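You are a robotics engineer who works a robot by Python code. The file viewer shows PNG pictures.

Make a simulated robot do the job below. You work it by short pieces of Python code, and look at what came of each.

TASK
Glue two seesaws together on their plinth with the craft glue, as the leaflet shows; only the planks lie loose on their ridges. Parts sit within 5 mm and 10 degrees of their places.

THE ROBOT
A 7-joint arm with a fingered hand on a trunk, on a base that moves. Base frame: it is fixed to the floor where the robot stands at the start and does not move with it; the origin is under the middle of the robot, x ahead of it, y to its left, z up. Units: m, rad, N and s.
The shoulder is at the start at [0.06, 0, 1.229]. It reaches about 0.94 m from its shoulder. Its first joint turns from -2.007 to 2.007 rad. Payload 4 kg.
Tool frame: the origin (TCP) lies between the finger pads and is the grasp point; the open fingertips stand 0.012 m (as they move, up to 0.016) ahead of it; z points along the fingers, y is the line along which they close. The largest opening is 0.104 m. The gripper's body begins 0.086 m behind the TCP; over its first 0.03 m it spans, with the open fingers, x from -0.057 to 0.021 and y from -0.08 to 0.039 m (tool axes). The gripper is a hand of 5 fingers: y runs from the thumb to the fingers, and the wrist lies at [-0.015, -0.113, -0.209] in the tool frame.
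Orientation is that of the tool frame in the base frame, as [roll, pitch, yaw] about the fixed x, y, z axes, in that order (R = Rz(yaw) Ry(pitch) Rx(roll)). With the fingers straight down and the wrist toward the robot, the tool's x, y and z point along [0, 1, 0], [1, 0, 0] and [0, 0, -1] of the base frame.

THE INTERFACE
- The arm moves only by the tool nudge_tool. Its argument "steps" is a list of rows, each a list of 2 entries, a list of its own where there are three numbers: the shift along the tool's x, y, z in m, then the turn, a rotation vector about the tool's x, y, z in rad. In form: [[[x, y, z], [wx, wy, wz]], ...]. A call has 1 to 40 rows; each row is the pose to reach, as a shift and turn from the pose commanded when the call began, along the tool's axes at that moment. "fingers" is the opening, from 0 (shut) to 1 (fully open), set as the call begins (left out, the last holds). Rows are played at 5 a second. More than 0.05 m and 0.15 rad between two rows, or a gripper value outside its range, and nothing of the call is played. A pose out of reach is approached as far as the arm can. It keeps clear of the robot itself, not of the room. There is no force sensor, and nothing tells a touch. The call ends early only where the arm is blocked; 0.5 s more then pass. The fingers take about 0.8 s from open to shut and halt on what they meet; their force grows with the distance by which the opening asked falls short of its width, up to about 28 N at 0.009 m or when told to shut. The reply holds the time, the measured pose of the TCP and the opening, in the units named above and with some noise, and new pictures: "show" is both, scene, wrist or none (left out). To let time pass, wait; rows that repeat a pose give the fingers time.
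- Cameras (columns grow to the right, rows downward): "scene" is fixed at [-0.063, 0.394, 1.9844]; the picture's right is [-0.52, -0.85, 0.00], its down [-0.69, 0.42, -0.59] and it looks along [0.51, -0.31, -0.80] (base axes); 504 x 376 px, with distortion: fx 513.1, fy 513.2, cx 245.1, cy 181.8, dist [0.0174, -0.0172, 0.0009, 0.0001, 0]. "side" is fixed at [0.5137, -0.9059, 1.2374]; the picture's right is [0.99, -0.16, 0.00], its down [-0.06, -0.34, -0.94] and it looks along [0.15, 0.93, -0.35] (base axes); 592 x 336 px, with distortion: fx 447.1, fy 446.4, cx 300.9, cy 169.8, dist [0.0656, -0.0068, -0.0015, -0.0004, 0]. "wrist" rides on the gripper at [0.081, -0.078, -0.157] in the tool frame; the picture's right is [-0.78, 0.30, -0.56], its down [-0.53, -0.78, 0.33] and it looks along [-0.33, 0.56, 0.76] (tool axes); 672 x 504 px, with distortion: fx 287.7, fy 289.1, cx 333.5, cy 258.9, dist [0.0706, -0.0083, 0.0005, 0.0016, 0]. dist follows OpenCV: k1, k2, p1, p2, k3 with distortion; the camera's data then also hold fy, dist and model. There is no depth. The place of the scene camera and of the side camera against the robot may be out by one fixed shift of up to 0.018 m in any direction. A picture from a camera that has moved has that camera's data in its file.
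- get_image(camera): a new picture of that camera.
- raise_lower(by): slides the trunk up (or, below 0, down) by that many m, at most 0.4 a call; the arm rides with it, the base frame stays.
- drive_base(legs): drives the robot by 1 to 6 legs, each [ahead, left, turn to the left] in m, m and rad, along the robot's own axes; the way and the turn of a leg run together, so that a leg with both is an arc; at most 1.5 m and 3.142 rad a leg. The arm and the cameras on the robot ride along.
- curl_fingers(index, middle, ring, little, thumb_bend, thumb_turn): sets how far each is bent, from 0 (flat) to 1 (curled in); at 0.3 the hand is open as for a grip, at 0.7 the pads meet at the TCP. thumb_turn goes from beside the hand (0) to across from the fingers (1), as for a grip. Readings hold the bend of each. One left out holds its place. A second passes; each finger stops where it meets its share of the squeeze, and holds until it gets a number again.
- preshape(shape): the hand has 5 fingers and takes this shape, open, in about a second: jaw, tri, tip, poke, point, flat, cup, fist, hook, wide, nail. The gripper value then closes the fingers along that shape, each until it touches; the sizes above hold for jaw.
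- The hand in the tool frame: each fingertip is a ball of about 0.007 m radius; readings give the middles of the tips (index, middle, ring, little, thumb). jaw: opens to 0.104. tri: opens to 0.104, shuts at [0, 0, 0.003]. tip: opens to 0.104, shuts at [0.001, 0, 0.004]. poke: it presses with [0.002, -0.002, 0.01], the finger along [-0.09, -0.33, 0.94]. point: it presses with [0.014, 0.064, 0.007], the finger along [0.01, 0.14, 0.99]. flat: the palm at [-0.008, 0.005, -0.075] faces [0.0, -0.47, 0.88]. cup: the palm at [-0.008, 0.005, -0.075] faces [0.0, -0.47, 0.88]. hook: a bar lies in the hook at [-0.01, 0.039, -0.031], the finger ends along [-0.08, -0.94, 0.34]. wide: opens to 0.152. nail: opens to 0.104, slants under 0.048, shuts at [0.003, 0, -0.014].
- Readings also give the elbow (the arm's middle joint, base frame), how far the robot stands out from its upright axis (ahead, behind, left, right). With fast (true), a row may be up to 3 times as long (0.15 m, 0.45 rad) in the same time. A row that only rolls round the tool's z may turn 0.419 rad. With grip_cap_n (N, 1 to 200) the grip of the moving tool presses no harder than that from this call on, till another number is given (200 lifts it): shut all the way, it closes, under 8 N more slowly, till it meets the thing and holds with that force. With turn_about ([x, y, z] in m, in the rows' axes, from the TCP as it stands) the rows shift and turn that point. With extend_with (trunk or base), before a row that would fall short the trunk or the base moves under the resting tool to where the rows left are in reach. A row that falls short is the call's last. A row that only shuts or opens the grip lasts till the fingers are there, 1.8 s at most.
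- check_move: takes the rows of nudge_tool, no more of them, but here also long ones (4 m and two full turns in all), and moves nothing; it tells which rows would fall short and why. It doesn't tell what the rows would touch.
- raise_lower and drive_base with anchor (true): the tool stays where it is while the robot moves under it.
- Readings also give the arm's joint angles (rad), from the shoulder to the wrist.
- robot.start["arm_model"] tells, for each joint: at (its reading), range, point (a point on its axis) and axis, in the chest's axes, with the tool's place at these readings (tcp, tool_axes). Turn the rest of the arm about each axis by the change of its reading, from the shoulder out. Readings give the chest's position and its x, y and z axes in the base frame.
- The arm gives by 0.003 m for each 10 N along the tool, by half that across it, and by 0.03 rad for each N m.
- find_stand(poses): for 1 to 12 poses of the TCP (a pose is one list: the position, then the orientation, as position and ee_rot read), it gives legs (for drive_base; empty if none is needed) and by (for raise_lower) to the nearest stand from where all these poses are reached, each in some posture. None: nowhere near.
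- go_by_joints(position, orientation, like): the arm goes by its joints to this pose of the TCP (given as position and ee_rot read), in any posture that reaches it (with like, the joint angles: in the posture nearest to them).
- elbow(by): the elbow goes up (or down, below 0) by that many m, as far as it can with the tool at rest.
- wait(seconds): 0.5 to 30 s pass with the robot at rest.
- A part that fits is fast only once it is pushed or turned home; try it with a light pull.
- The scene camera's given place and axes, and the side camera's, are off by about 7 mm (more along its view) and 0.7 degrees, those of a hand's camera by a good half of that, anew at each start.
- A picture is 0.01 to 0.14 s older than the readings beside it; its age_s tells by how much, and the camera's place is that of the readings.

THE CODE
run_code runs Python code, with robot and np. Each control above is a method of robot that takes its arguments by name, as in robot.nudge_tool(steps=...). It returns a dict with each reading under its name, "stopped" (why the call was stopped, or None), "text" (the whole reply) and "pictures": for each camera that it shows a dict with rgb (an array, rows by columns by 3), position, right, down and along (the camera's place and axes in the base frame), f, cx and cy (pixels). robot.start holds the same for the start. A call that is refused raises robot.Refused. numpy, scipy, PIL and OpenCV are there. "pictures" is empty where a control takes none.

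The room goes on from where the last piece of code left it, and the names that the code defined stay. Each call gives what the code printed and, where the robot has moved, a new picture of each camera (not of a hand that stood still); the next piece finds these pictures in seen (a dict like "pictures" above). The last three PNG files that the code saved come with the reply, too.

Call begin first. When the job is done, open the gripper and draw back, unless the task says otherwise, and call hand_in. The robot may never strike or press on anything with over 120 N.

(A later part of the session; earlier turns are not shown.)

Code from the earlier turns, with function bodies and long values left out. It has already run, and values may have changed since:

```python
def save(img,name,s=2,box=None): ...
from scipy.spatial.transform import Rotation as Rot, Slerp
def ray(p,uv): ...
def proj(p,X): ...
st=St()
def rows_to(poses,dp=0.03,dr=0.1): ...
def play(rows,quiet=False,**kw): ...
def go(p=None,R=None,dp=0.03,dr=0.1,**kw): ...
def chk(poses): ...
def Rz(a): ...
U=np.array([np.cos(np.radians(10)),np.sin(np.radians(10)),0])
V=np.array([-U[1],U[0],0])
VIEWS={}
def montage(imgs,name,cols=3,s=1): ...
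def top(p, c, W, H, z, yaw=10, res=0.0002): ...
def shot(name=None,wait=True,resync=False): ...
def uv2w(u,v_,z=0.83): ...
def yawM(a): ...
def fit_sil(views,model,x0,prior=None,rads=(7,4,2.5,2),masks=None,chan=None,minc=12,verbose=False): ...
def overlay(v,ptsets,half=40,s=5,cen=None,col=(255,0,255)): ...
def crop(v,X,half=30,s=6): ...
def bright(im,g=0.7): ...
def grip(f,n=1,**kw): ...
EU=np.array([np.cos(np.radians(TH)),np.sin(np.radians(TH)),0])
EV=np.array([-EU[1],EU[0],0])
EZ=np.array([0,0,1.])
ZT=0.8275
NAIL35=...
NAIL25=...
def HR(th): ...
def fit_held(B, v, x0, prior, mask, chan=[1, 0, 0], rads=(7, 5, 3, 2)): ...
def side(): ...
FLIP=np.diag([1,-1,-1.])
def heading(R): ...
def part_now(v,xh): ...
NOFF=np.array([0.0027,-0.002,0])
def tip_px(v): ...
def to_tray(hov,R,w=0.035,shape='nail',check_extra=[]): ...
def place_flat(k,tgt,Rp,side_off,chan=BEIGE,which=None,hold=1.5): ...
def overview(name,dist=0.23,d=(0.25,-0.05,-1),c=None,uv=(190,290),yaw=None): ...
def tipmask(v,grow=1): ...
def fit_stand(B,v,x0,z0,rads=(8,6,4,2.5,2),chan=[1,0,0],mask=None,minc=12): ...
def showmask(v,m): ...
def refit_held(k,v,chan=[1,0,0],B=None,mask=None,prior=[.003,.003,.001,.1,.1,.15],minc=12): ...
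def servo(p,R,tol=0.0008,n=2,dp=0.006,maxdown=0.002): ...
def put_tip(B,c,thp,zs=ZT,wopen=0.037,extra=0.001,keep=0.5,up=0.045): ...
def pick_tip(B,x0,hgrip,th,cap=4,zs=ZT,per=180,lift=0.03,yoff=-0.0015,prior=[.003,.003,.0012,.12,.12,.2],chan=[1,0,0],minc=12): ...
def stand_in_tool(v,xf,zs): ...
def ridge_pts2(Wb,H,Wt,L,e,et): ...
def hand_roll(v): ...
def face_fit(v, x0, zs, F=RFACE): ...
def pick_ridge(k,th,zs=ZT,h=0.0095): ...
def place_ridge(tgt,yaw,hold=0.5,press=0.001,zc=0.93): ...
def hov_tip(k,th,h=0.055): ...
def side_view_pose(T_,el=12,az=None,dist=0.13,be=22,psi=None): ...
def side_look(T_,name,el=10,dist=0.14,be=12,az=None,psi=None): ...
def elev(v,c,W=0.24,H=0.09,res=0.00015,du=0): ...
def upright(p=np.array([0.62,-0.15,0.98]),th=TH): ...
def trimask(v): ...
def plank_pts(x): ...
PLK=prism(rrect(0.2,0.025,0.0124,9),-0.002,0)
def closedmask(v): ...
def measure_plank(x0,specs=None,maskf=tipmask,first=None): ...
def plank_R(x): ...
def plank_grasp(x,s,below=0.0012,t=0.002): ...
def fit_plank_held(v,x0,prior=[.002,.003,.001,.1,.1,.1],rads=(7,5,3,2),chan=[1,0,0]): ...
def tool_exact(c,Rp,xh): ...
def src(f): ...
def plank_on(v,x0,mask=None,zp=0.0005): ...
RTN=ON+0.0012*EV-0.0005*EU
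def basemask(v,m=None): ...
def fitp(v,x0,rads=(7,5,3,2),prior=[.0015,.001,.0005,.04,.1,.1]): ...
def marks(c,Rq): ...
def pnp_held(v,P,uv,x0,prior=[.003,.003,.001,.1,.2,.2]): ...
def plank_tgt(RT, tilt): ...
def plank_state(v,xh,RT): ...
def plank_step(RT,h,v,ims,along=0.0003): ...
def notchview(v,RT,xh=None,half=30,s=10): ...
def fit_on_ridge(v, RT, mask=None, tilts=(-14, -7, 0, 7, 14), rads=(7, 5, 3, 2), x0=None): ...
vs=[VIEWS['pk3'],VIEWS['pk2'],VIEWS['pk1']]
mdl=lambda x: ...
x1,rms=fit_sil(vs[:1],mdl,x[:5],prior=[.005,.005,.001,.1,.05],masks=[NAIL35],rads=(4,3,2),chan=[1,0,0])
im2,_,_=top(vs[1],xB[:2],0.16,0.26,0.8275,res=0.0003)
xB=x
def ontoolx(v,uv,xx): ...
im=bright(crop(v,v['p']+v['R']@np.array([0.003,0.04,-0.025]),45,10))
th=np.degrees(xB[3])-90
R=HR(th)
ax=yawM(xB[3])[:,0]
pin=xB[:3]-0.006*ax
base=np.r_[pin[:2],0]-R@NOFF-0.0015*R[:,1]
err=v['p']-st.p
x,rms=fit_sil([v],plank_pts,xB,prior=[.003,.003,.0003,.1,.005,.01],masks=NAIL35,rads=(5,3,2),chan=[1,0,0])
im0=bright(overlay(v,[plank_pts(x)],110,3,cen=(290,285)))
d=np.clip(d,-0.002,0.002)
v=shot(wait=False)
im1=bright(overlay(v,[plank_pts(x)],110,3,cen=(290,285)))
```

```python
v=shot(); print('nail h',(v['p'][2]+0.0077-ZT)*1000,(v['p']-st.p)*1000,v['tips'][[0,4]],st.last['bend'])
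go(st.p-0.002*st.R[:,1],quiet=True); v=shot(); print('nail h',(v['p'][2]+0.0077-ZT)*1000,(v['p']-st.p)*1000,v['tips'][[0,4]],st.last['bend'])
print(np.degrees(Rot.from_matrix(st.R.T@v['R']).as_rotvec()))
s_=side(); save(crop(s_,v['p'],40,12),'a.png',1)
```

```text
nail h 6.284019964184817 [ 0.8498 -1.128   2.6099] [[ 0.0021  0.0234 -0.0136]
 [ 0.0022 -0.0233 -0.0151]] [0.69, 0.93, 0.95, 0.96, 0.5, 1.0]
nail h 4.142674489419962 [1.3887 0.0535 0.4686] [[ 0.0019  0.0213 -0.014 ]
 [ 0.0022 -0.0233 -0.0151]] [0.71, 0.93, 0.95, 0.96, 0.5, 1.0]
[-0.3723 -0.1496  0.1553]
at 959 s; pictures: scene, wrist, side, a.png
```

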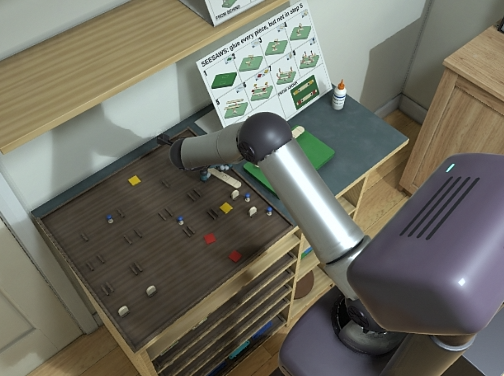

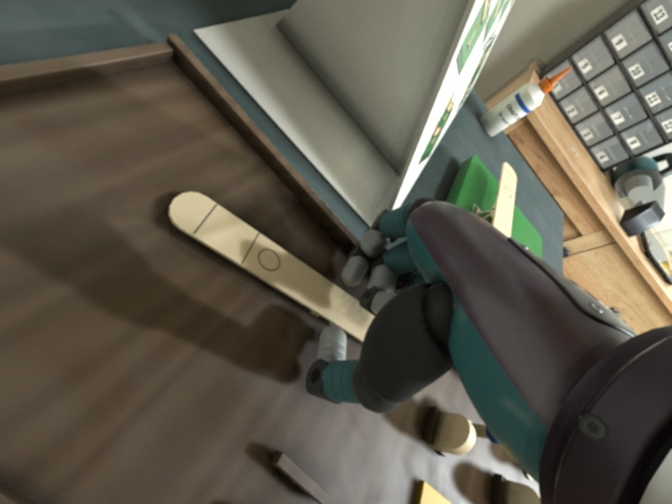

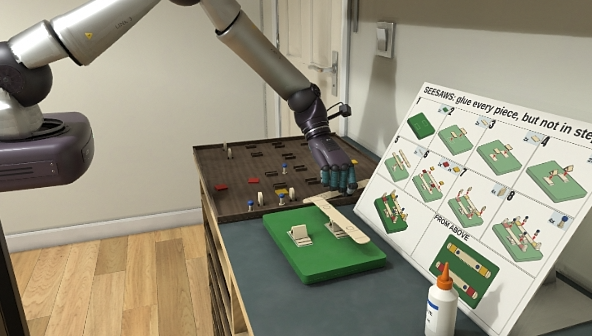

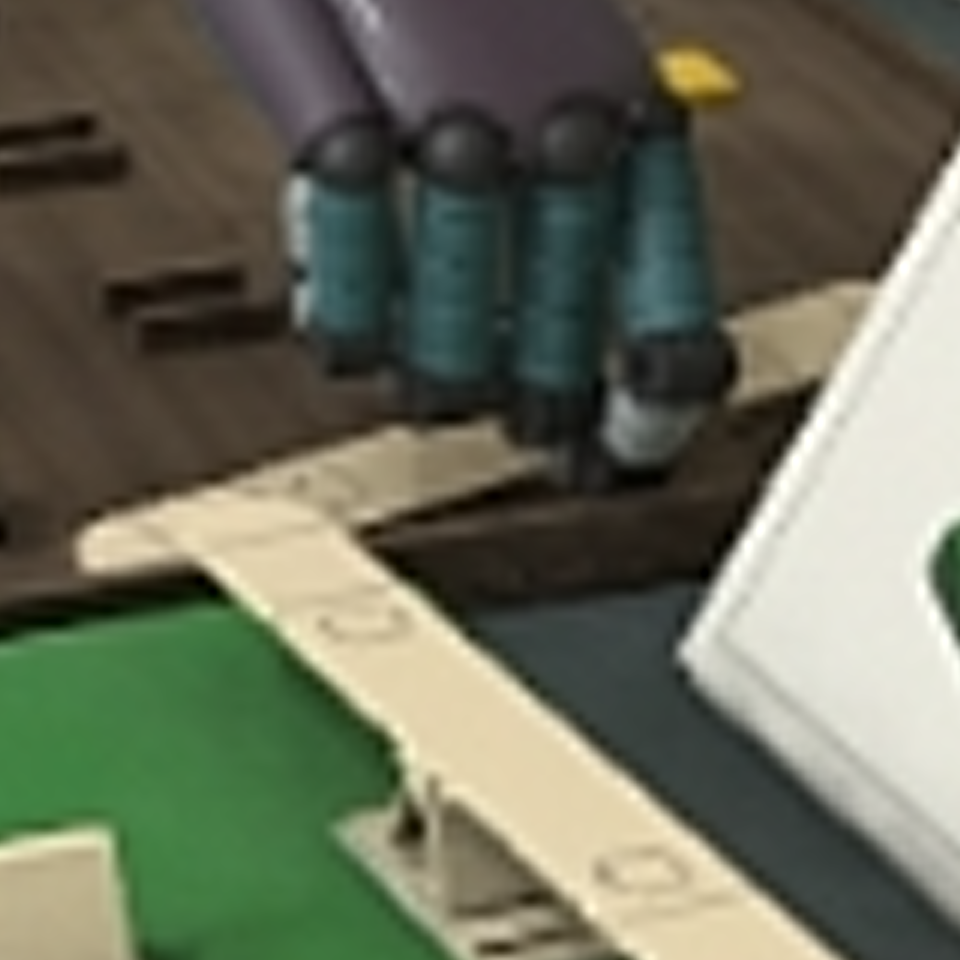

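```python
go(st.p-[0,0,0.0008],quiet=True); v=shot(); print('nail h',(v['p'][2]+0.0077-ZT)*1000)
r=grip(0.012/0.104,grip_cap_n=2); v=shot(); print(st.last['gripper_width'],v['tips'][[0,4]],'nail h',(v['p'][2]+0.0077-ZT)*1000)
Rq=plank_R(xB); x0=np.r_[v['R'].T@(xB[:3]-v['p']),Rot.from_matrix(v['R'].T@Rq@FLIP.T).as_rotvec()]; print(x0[:3]*1000,np.degrees(x0[3:]))
xh,rms,M=fit_plank_held(v,x0,prior=[.001,.003,.0005,.1,.1,.1]); print(xh[:3]*1000,np.degrees(xh[3:]),rms)
ims=[bright(overlay(v,[M],110,3,cen=(275,285)))]
p0=st.p.copy()
for dz in (0.005,0.012):
    r=go(p0+[0,0,dz]+dz*0.4*V,dp=0.003,quiet=True); v=shot()
    xh,rms,M=fit_plank_held(v,xh,prior=[.001,.003,.0005,.1,.1,.1]); print(dz,st.last['gripper_width'],xh[:3]*1000,np.degrees(xh[3:]),rms,v['tips'][[0,4]].ravel())
    ims.append(bright(overlay(v,[M],110,3,cen=(275,285))))
montage(ims,'a.png',cols=2)
```

```text
nail h 3.900302628072949
0.0199 [[ 0.0027  0.0165 -0.0123]
 [ 0.0037 -0.0199 -0.015 ]] nail h 3.629836710008938
[  8.1149   0.7708 -10.8167] [10.0319  2.2571 -0.0873]
[  7.1975   1.0308 -10.7484] [13.0933  5.0035  2.5576] [(281, 0.15)]
0.005 0.0199 [  7.3868  -0.2004 -12.4416] [12.9301  2.9014  4.0463] [(295, 0.12)] [ 0.0027  0.0165 -0.0123  0.0037 -0.0199 -0.015 ]
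0.012 0.0199 [  7.3341  -0.3724 -12.6063] [12.991   2.9988  3.998 ] [(294, 0.11)] [ 0.0027  0.0165 -0.0123  0.0037 -0.0199 -0.015 ]
at 965 s; pictures: scene, wrist, side, a.png
```

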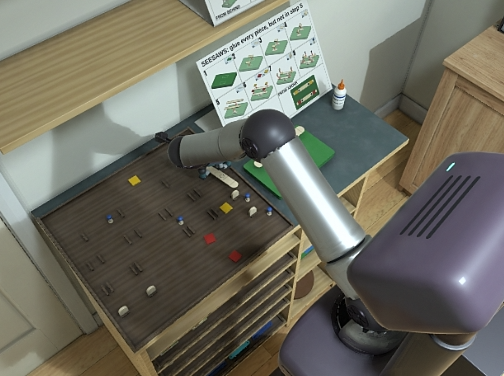

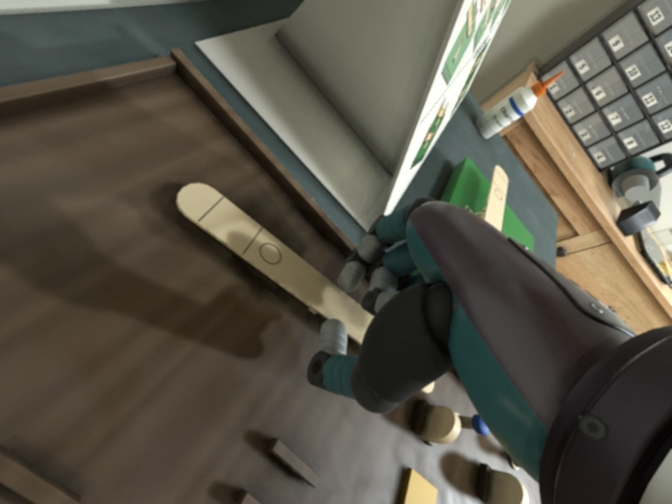

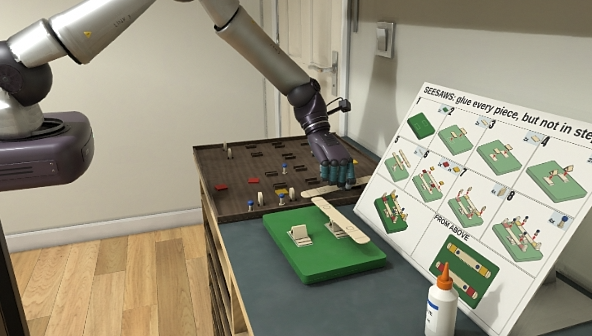

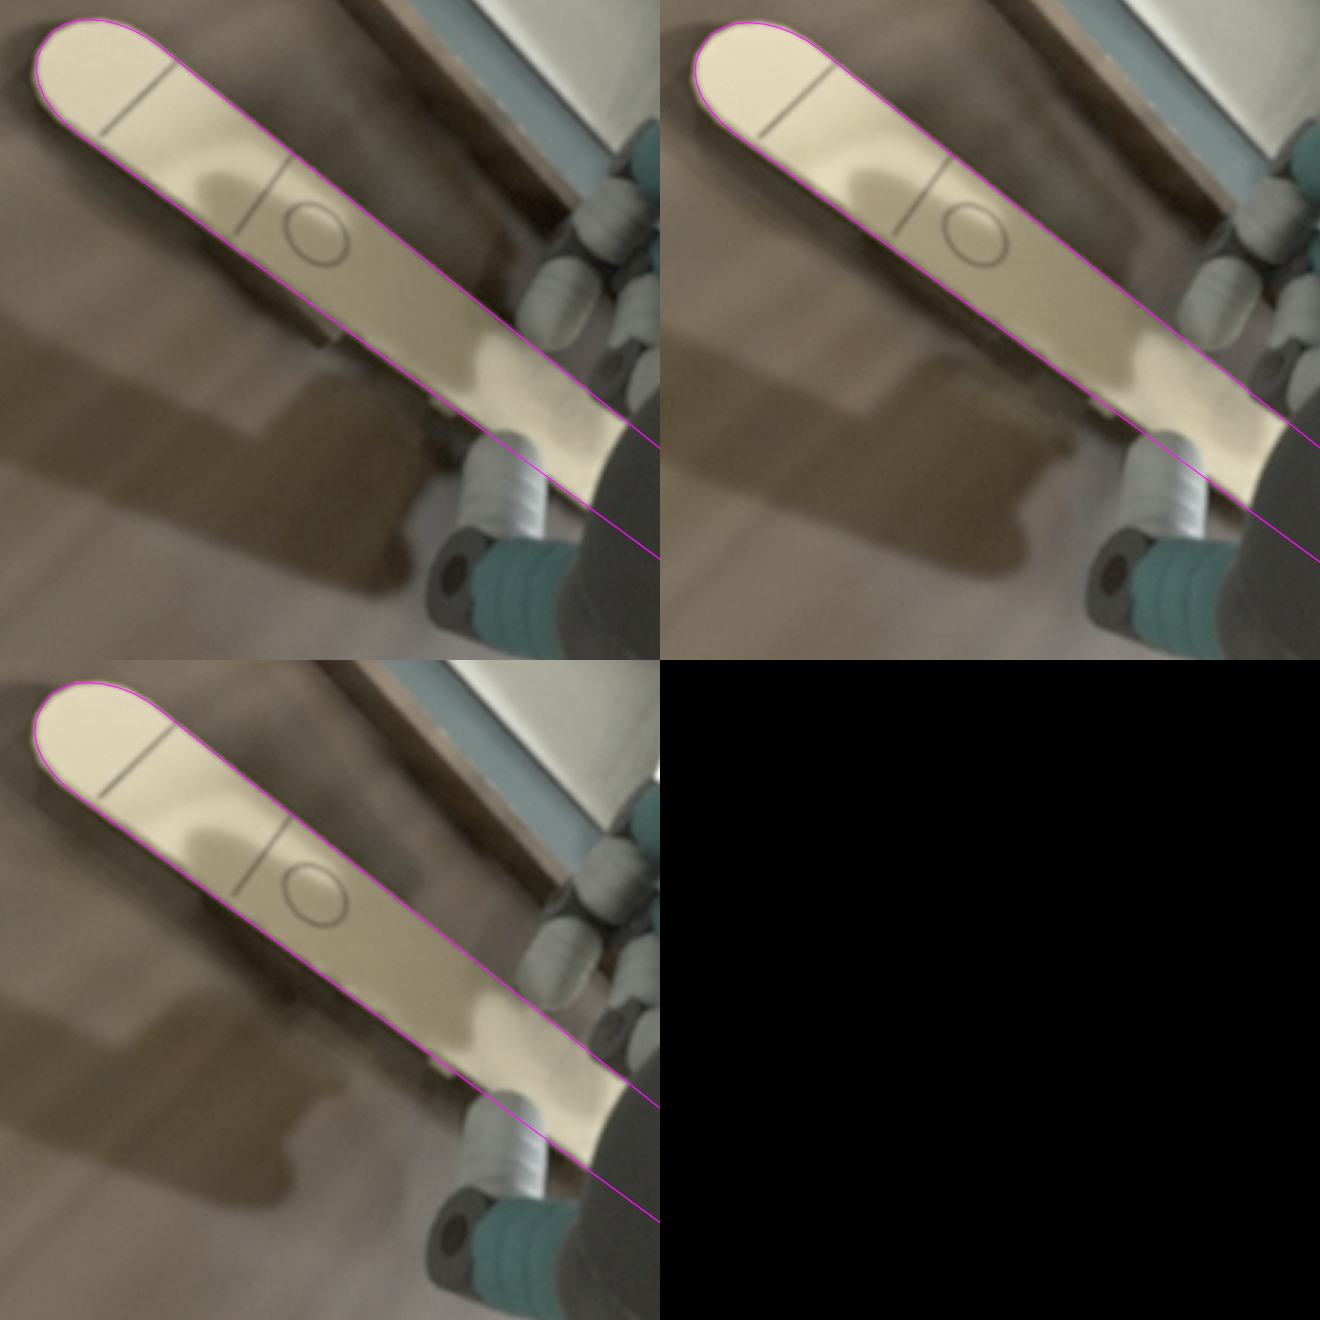

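```python
st.xh=xh
Rt=HR(3.0); ctr=uv2w(0.753,0.028,0)
pt=np.r_[(ctr-Rt@np.r_[xh[:2],0])[:2],0.842]
path=[(np.r_[st.p[:2],0.842],st.R),(pt,Rt)]; c_=chk(path); assert c_.startswith('every'),c_
r=play(rows_to(path,0.012,0.07),quiet=True); v=shot(resync=True)
xh,rms,M=fit_plank_held(v,xh,prior=[.001,.003,.0005,.1,.1,.1]); print(st.last['gripper_width'],xh[:3]*1000,np.degrees(xh[3:]),rms); assert rms[0][0]>200 and rms[0][1]<0.3
ims=[bright(overlay(v,[M],110,3,cen=(275,285)))]
go(np.r_[pt[:2],ZT+0.0025-0.0077],Rt,dp=0.004,quiet=True); v=shot(); print('nail h',(v['p'][2]+0.0077-ZT)*1000)
r=grip(0.035/0.104); v=shot()
c,Rq=part_now(v,xh); x,rms=plank_on(v,[c[0],c[1],0.832,np.arctan2(Rq[1,0],Rq[0,0]),0,0]); print(x[:3],np.degrees(x[3:]),rms,x[:3]@U,x[:3]@V,v['R'].T@(x[:3]-v['p'])*1000)
ims.append(bright(overlay(v,[plank_pts(x)],110,3,cen=(275,285)))); montage(ims,'a.png',cols=2); xB=x
```

```text
0.0199 [  7.4141  -0.3987 -12.3566] [13.0509  1.7617  4.2897] [(292, 0.15)]
nail h 1.6082719941737933
[0.7384 0.1604 0.8327] [87.3692 -2.7829  8.1984] [(316, 0.1)] 0.7550425812983436 0.029749991729802444 [  8.4871   0.6586 -12.1503]
at 973 s; pictures: scene, wrist, side, a.png
```

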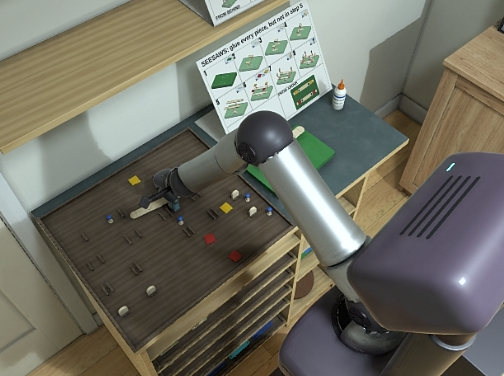

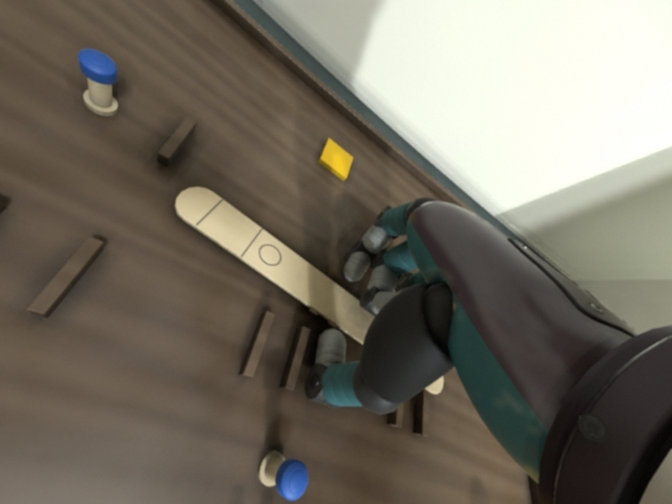

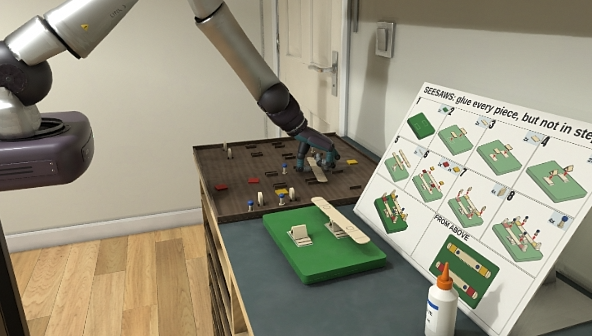

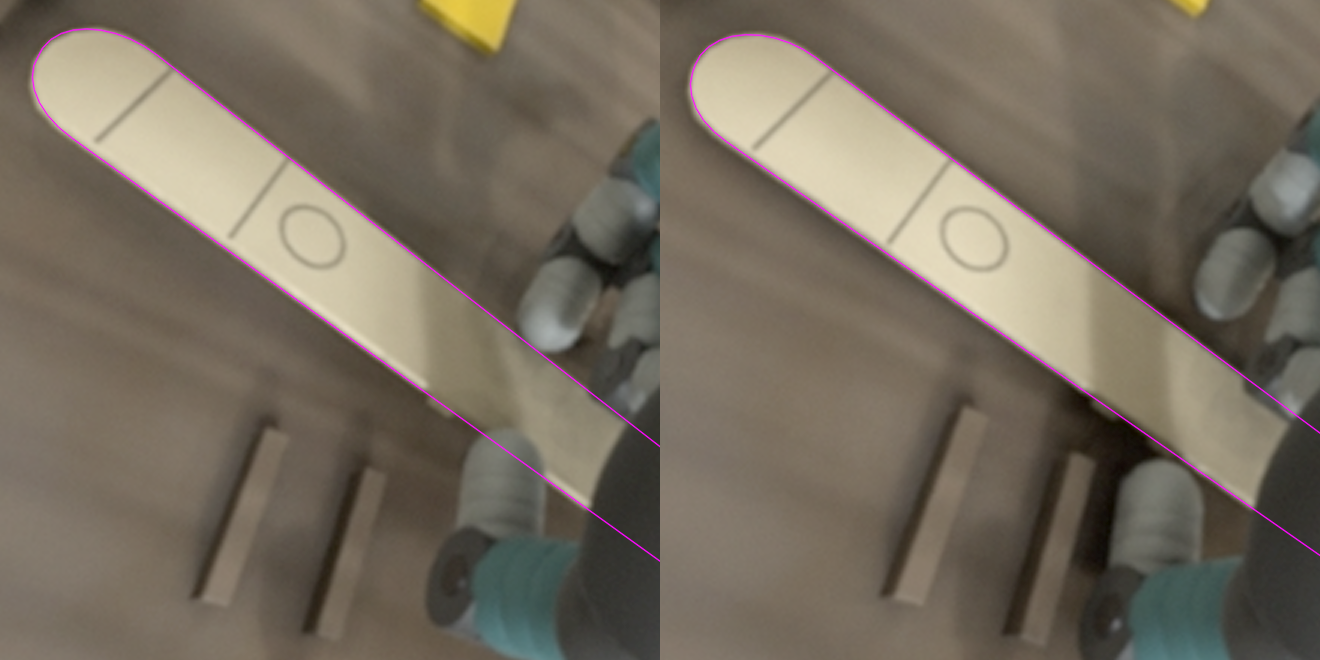

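```python
r=grip(0.012/0.104,grip_cap_n=2); v=shot(); print(st.last['gripper_width'])
Rq=plank_R(xB); x0=np.r_[v['R'].T@(xB[:3]-v['p']),Rot.from_matrix(v['R'].T@Rq@FLIP.T).as_rotvec()]
p0=st.p.copy(); go(p0+[0,0,0.006],dp=0.003,quiet=True); v=shot()
xh,rms,M=fit_plank_held(v,x0,prior=[.001,.003,.0005,.1,.1,.1],rads=(9,7,5,3,2)); print(st.last['gripper_width'],xh[:3]*1000,np.degrees(xh[3:]),rms); assert rms[0][0]>200 and rms[0][1]<0.3
c,Rq=part_now(v,xh); dy=100.5-np.degrees(np.arctan2(Rq[1,0],Rq[0,0])); print(dy)
Rt=Rz(dy)@st.R
go(p0+[0,0,0.006]+0.001*U,Rt,dr=0.04,quiet=True); go(p0+[0,0,0.0003]+0.001*U,Rt,dp=0.003,quiet=True); v=shot(); print('nail h',(v['p'][2]+0.0077-ZT)*1000)
r=grip(0.035/0.104); v=shot()
c,Rq=part_now(v,xh); x,rms=plank_on(v,[c[0],c[1],0.832,np.arctan2(Rq[1,0],Rq[0,0]),0,0]); print(x[:3],np.degrees(x[3:]),rms,x[:3]@U,x[:3]@V,v['R'].T@(x[:3]-v['p'])*1000,heading(v['R']))
save(bright(overlay(v,[plank_pts(x)],110,3,cen=(275,285))),'a.png',1); xB=x
```

```text
0.0203
0.0199 [  8.2968   0.8312 -11.4061] [13.3662 -3.9739  5.0398] [(294, 0.16)]
11.757198649059134
nail h 2.0852505792747777
[0.7385 0.1588 0.8318] [101.7318  -0.3678   1.9888] [(299, 0.14)] 0.7548086918267721 0.028121318168495085 [  8.3913   0.0859 -10.2546] 15.03979415134928
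at 982 s; pictures: scene, wrist, side, a.png
```

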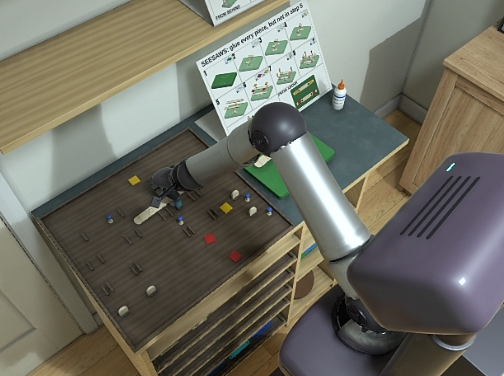

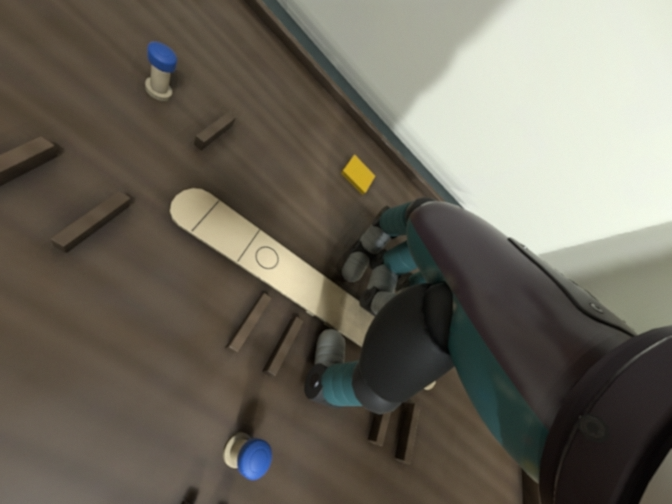

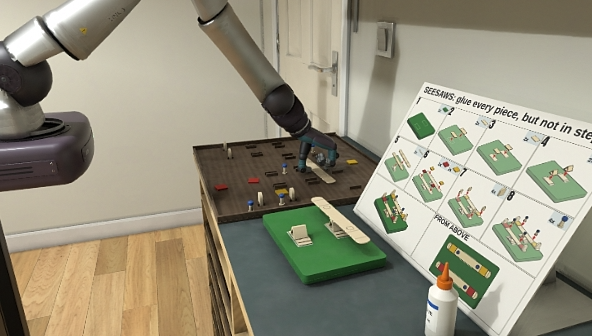

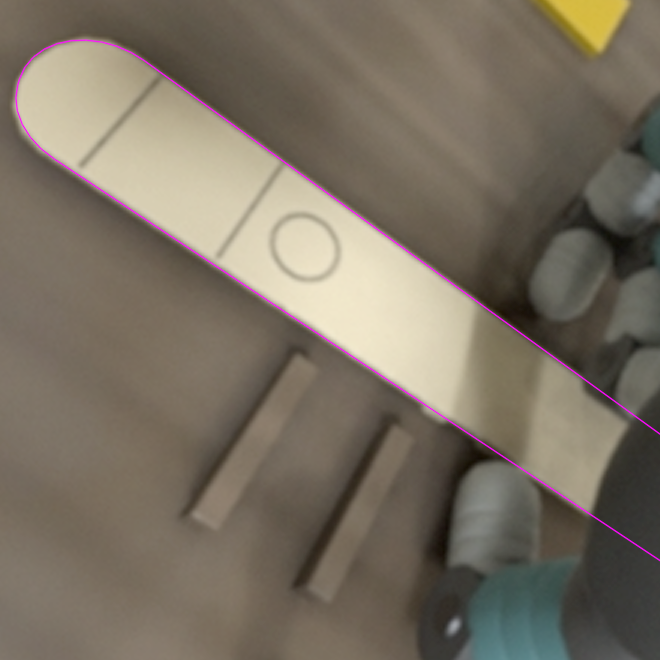

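```python
print(v['tips'][[0,4]])
th=np.degrees(xB[3])-90; R=HR(th); ax=yawM(xB[3])[:,0]
pin=xB[:3]-0.0058*ax; base=np.r_[pin[:2],0]-R@NOFF
err=v['p']-st.p
go(base+[0,0,ZT+0.002-0.0077]-0.5*err,R,quiet=True); v=shot(); print('nail h',(v['p'][2]+0.0077-ZT)*1000)
x,rms=plank_on(v,xB); print(x[:3],np.degrees(x[3:]),rms,v['R'].T@(x[:3]-v['p'])*1000)
r=grip(0.012/0.104,grip_cap_n=2); v=shot(); p0=st.p.copy(); print(st.last['gripper_width'])
r=go(p0+[0,0,0.014],dp=0.003,quiet=True); v=shot()
xh,rms,M=fit_plank_held(v,[0.0085,-0.001,-0.0095,0.02,-0.03,0],prior=[.001,.003,.0005,.1,.1,.1],rads=(9,7,5,3,2)); print('held',st.last['gripper_width'],xh[:3]*1000,np.degrees(xh[3:]),rms)
robot.wait(seconds=2); v=shot(); xh,rms,M=fit_plank_held(v,xh,prior=[.001,.003,.0005,.1,.1,.1]); print('held',st.last['gripper_width'],xh[:3]*1000,np.degrees(xh[3:]),rms)
st.xh=xh; save(bright(overlay(v,[M],110,3,cen=(275,285))),'a.png',1)
```

```text
[[ 0.0015  0.0249 -0.013 ]
 [ 0.0021 -0.025  -0.0154]]
nail h 0.6542627859403849
[0.7383 0.1583 0.8317] [101.7053  -0.5812   2.3824] [(298, 0.13)] [  8.4153  -2.5396 -11.2669]
0.0208
held 0.0208 [ 9.0434 -1.3736 -9.4302] [ 1.9549 -8.7015 -0.8917] [(288, 0.14)]
held 0.0208 [ 9.1423 -1.3458 -9.3365] [ 1.8114 -8.7931 -0.8366] [(288, 0.14)]
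at 989 s; pictures: scene, wrist, side, a.png
```

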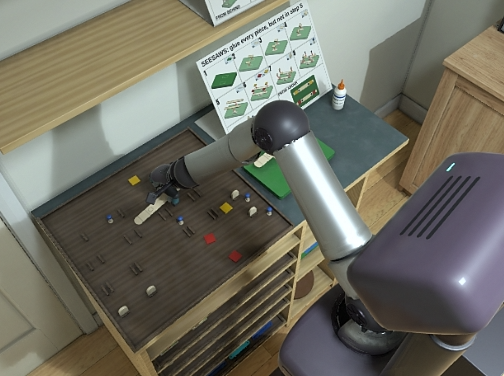

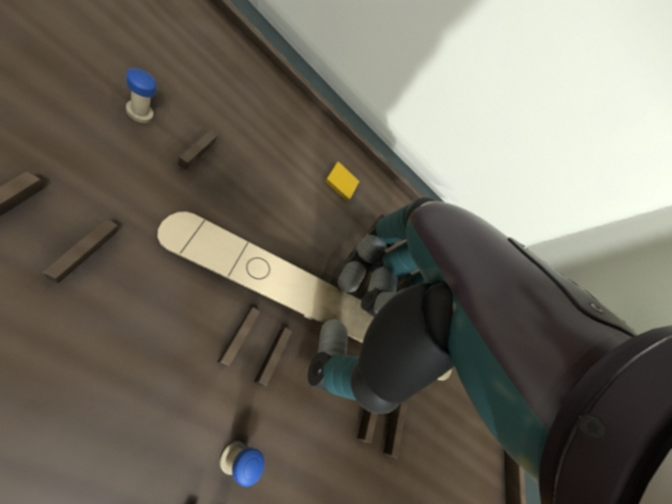

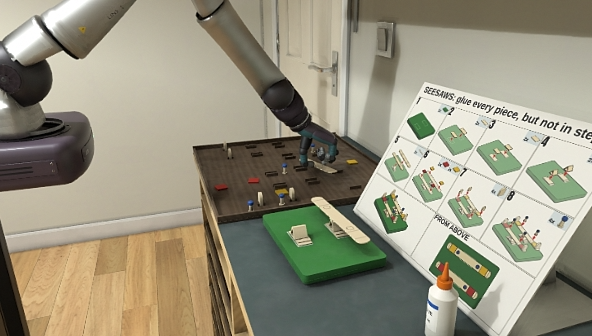

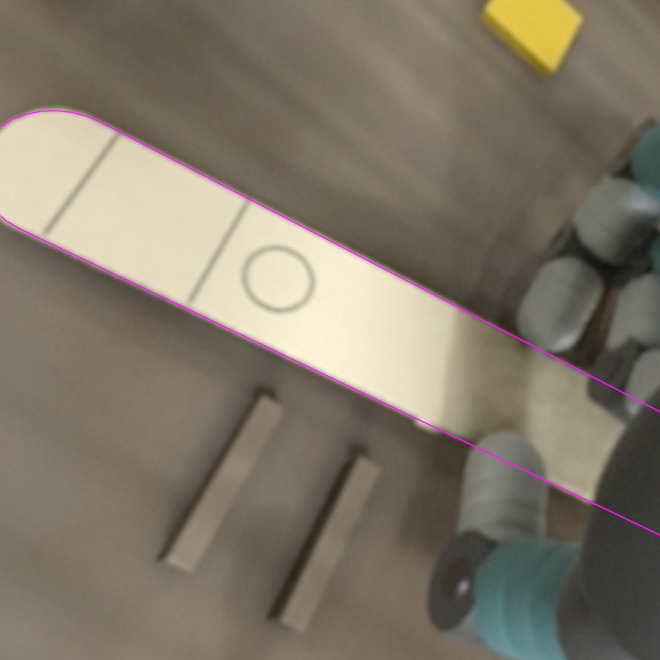

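```python
go(p0+[0,0,0.0012],dp=0.003,quiet=True); r=grip(0.035/0.104); v=shot()
xB,rms=plank_on(v,xB); print(xB[:3],np.degrees(xB[3:]),rms,v['R'].T@(xB[:3]-v['p'])*1000)
th=np.degrees(xB[3])-90; R=HR(th); ax=yawM(xB[3])[:,0]
pin=xB[:3]-0.003*ax; base=np.r_[pin[:2],0]-R@NOFF; print(pin@V)
err=v['p']-st.p
go(base+[0,0,ZT+0.002-0.0077]-0.5*err,R,quiet=True); v=shot(); print('nail h',(v['p'][2]+0.0077-ZT)*1000)
x,rms=plank_on(v,xB); print(x[:3],np.degrees(x[3:]),rms,v['R'].T@(x[:3]-v['p'])*1000)
r=grip(0.012/0.104,grip_cap_n=3); v=shot(); p0=st.p.copy(); print(st.last['gripper_width'])
r=go(p0+[0,0,0.014],dp=0.003,quiet=True); v=shot()
xh,rms,M=fit_plank_held(v,[0.006,-0.001,-0.0095,0.02,-0.03,0],prior=[.001,.003,.0005,.1,.1,.1],rads=(9,7,5,3,2)); print('held',st.last['gripper_width'],xh[:3]*1000,np.degrees(xh[3:]),rms)
robot.wait(seconds=2); v=shot(); xh,rms,M=fit_plank_held(v,xh,prior=[.001,.003,.0005,.1,.1,.1]); print('held',st.last['gripper_width'],xh[:3]*1000,np.degrees(xh[3:]),rms)
st.xh=xh; save(bright(overlay(v,[M],110,3,cen=(265,285))),'a.png',1)
```

```text
[0.7388 0.1596 0.8317] [103.4596  -0.3088   1.9842] [(294, 0.09)] [ 8.9515 -1.0321 -8.9711]
0.02584100221165994
nail h 1.122351469102556
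[0.7391 0.1592 0.8318] [103.292   -0.4096   2.0272] [(297, 0.12)] [  6.3247  -3.0577 -10.8998]
0.0207
held 0.0202 [ 7.0096  0.2402 -9.5811] [ 2.8595 -6.4512 -0.1573] [(284, 0.14)]
held 0.0202 [ 7.01    0.2279 -9.6063] [ 2.9459 -6.435  -0.1618] [(285, 0.15)]
at 1000 s; pictures: scene, wrist, side, a.png
```

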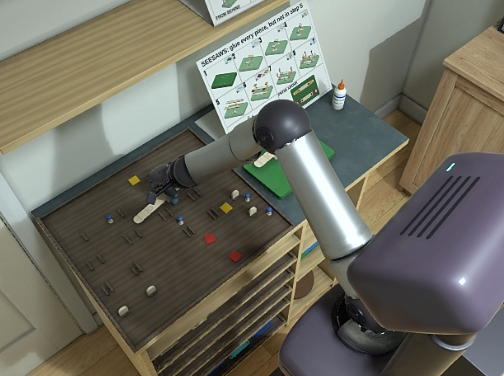

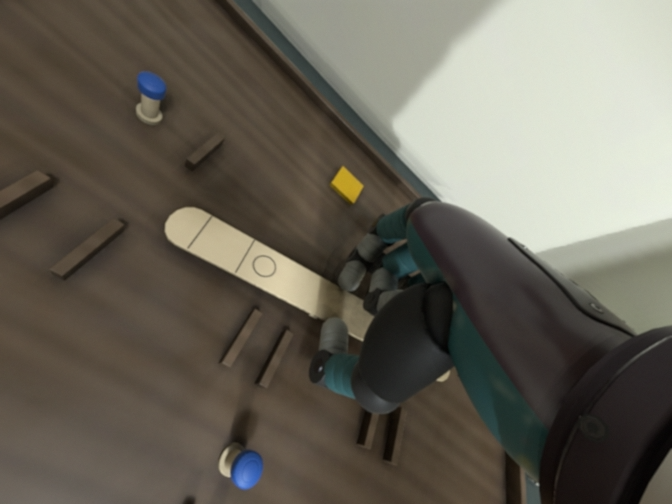

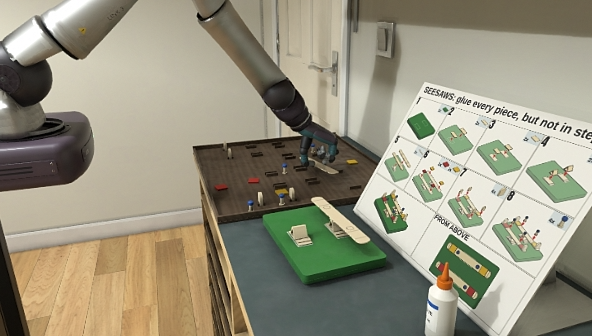

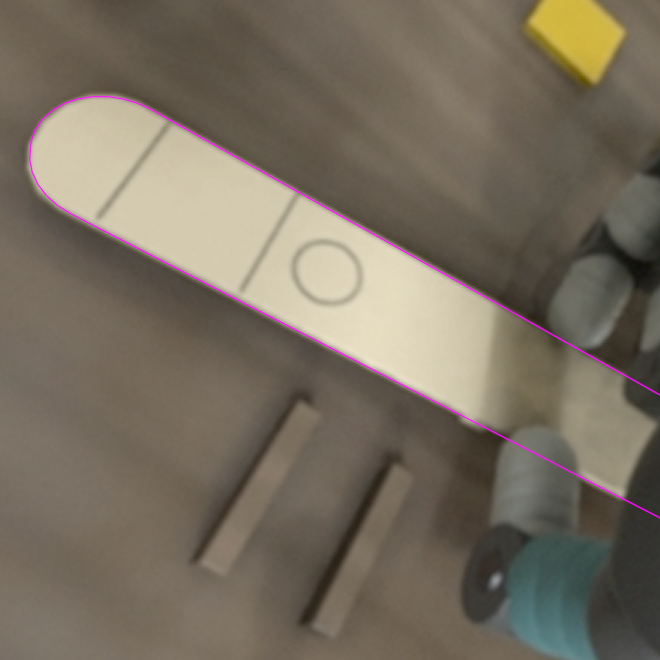

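```python
def refit_plank(v,mask=None,tilts=(0,-5,-10,-15,5)):
    out=[]
    for t in tilts:
        x0=st.xh.copy(); x0[4]+=np.radians(t)
        xh,rms,M=fit_held(PLK,v,x0,[.0007,.001,.0005,.04,.15,.1],NAIL25 if mask is None else mask,rads=(5,3,2),chan=[1,0,0]); out.append((rms[0][0]/(rms[0][1]+0.15)-20*abs(xh[0]-st.xh[0])*1000,xh,rms,M))
        if t==0 and rms[0][0]>225 and rms[0][1]<0.17 and abs(xh[0]-st.xh[0])<0.001: break
    _,xh,rms,M=max(out,key=lambda a:a[0]); print(st.last['gripper_width'],np.round(xh[:3]*1000,1),np.round(np.degrees(xh[3:]),1),rms); return xh,rms,M
go(np.r_[st.p[:2],0.89],dp=0.007,quiet=True); v=shot(); xh,rms,M=refit_plank(v); st.xh=xh; assert abs(xh[4])<0.25
tg,Rp=plank_tgt(RTN,-5); pt,Rt=tool_exact(tg,Rp,xh)
b=uv2w(0.60,-0.03,0.895); c=np.r_[pt[:2],0.89]
path=[(b,Rt),(c,Rt)]; c_=chk(path+[(pt,Rt)]); assert c_.startswith('every'),c_
r=play(rows_to(path,0.014,0.04),quiet=True); v=shot('pk4',resync=True)
xh,rms,M=refit_plank(v,basemask(v)); st.xh=xh; print(plank_state(v,xh,RTN)); c,Rq=part_now(v,xh)
save(overlay(v,[M]+marks(c,Rq),130,4,cen=(260,290)),'a.png',1)
```

```text
0.0205 [  7.3  -0.5 -10.5] [ 2.6 -9.4 -0.4] [(266, 0.16)]
0.0205 [  7.   -0.8 -10.4] [  2.3 -12.   -0.4] [(226, 0.11)]
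under-centre: along -1.4 across 0.9 up 29.4 | tilt -7.8 yaw -0.1 roll -0.4
at 1012 s; pictures: scene, wrist, side, a.png
```

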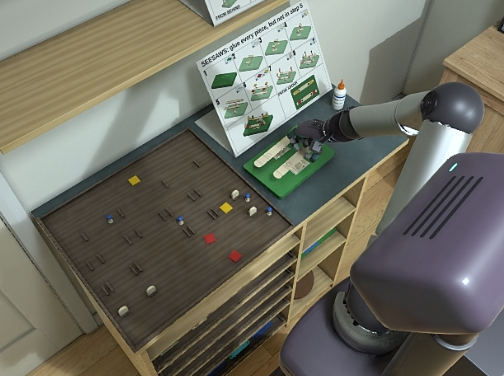

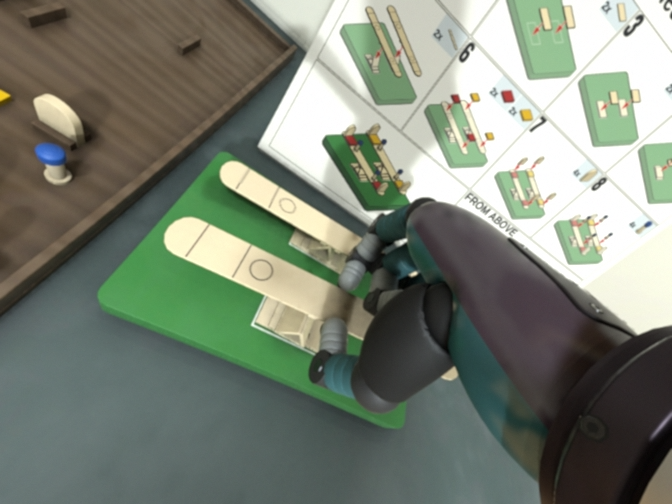

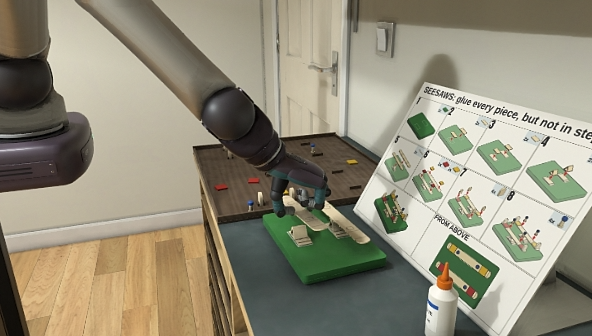

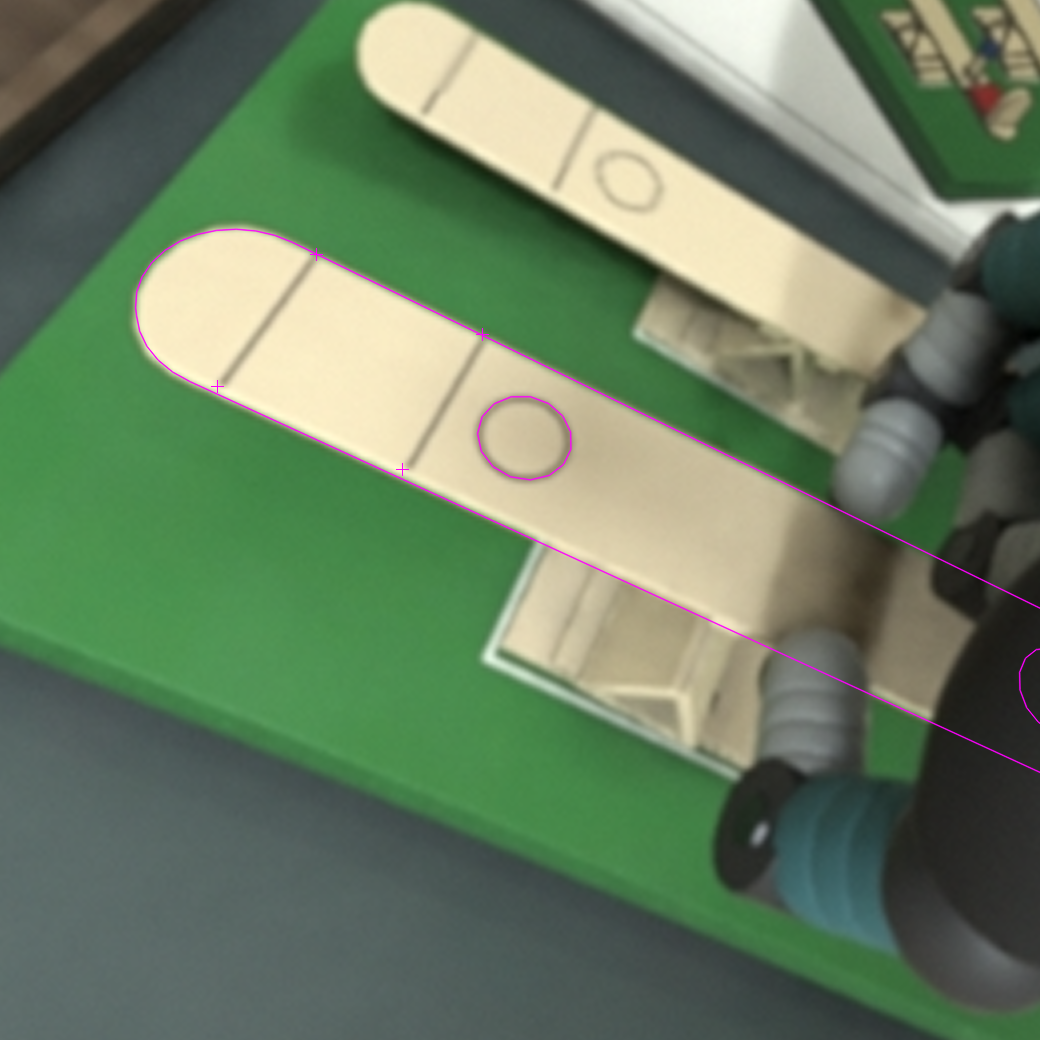

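```python
ims=[]
v=plank_step(RTN,0.012,v,ims,along=0.0005); v=plank_step(RTN,0.006,v,ims,along=0.0005); im0=notchview(v,RTN)
v=plank_step(RTN,0.0035,v,ims,along=0.0005)
save(np.vstack([im0,notchview(v,RTN)]),'a.png',1)
```

```text
0.012 0.0205 [  7.   -0.8 -10.3] [  2.2 -12.2  -0.5] [(230, 0.12)]
    under-centre: along 1.6 across 0.2 up 13.8 | tilt -8.1 yaw -0.1 roll -0.5
0.006 0.0205 [  7.   -0.8 -10.3] [  2.1 -12.3  -0.4] [(229, 0.12)]
    under-centre: along 0.5 across -0.6 up 3.9 | tilt -8.2 yaw 0.3 roll -0.5
0.0035 0.0205 [  7.1  -0.8 -10.3] [  2.1 -12.4  -0.4] [(229, 0.12)]
    under-centre: along 0.4 across 2.1 up 4.0 | tilt -8.1 yaw -0.2 roll -0.4
at 1016 s; pictures: scene, wrist, side, a.png
```

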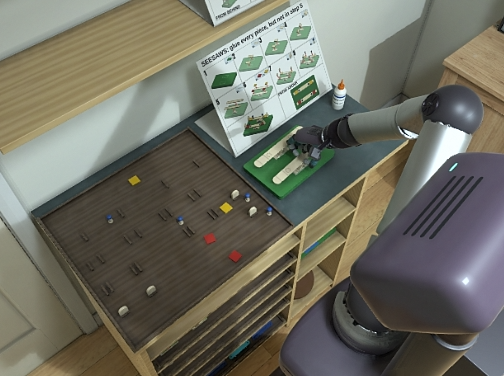

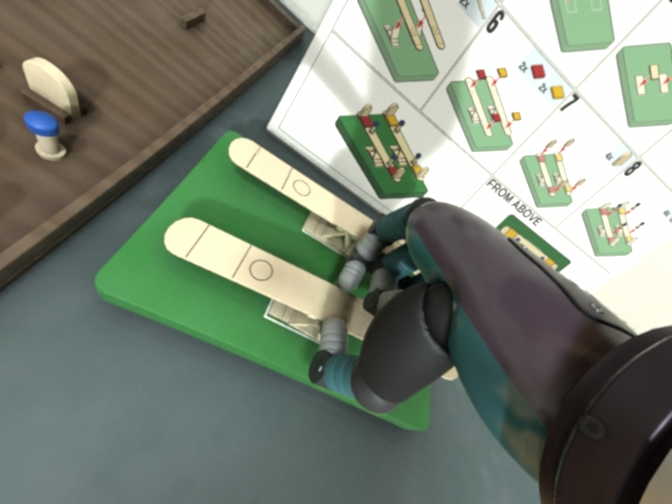

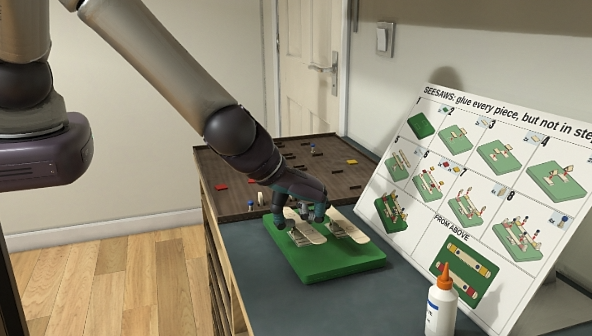

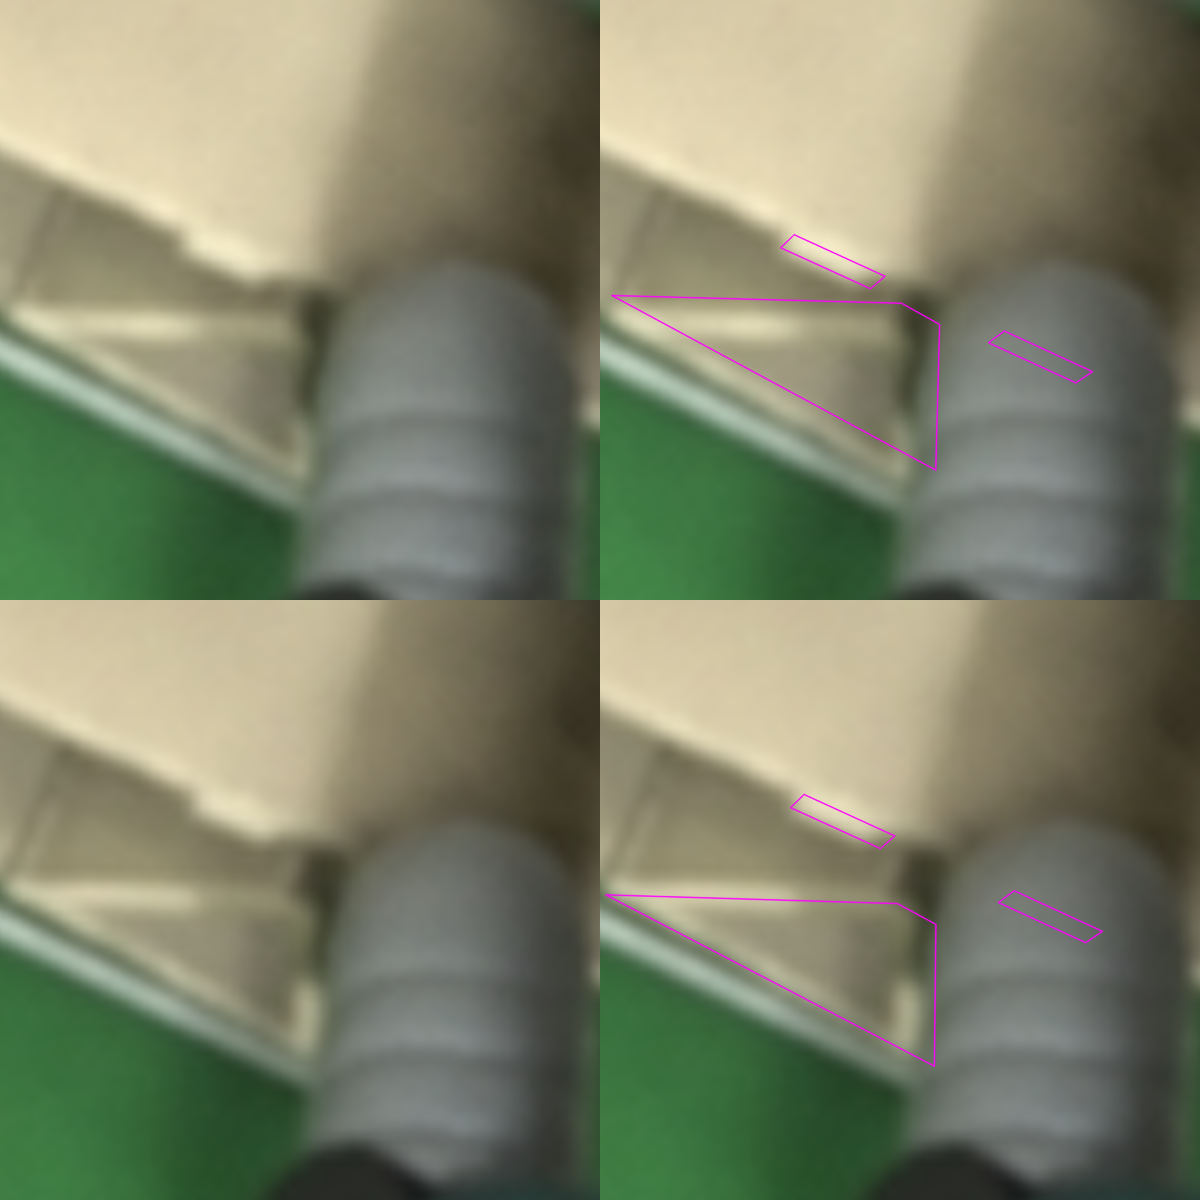

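```python
def pstep(d,RT):
    go(st.p+d,quiet=True); v=shot()
    xh,rms,M=refit_plank(v,basemask(v),tilts=(0,4,8)); st.xh=xh; print('   ',plank_state(v,xh,RT)); return v
v=pstep(-0.0009*EU+0.0003*EV-0.0022*EZ,RTN); im0=notchview(v,RTN)
v=pstep(-0.0012*EZ,RTN)
save(np.vstack([im0,notchview(v,RTN)]),'a.png',1)
```

```text
0.0205 [  7.1  -0.8 -10.3] [  2.  -12.5  -0.4] [(227, 0.11)]
    under-centre: along -0.4 across 1.9 up 2.8 | tilt -8.2 yaw -0.3 roll -0.5
0.0205 [  7.   -0.7 -10.3] [  2.  -11.3  -0.5] [(232, 0.12)]
    under-centre: along -0.6 across 0.9 up 2.2 | tilt -7.1 yaw -0.1 roll -0.6
at 1018 s; pictures: scene, wrist, side, a.png
```

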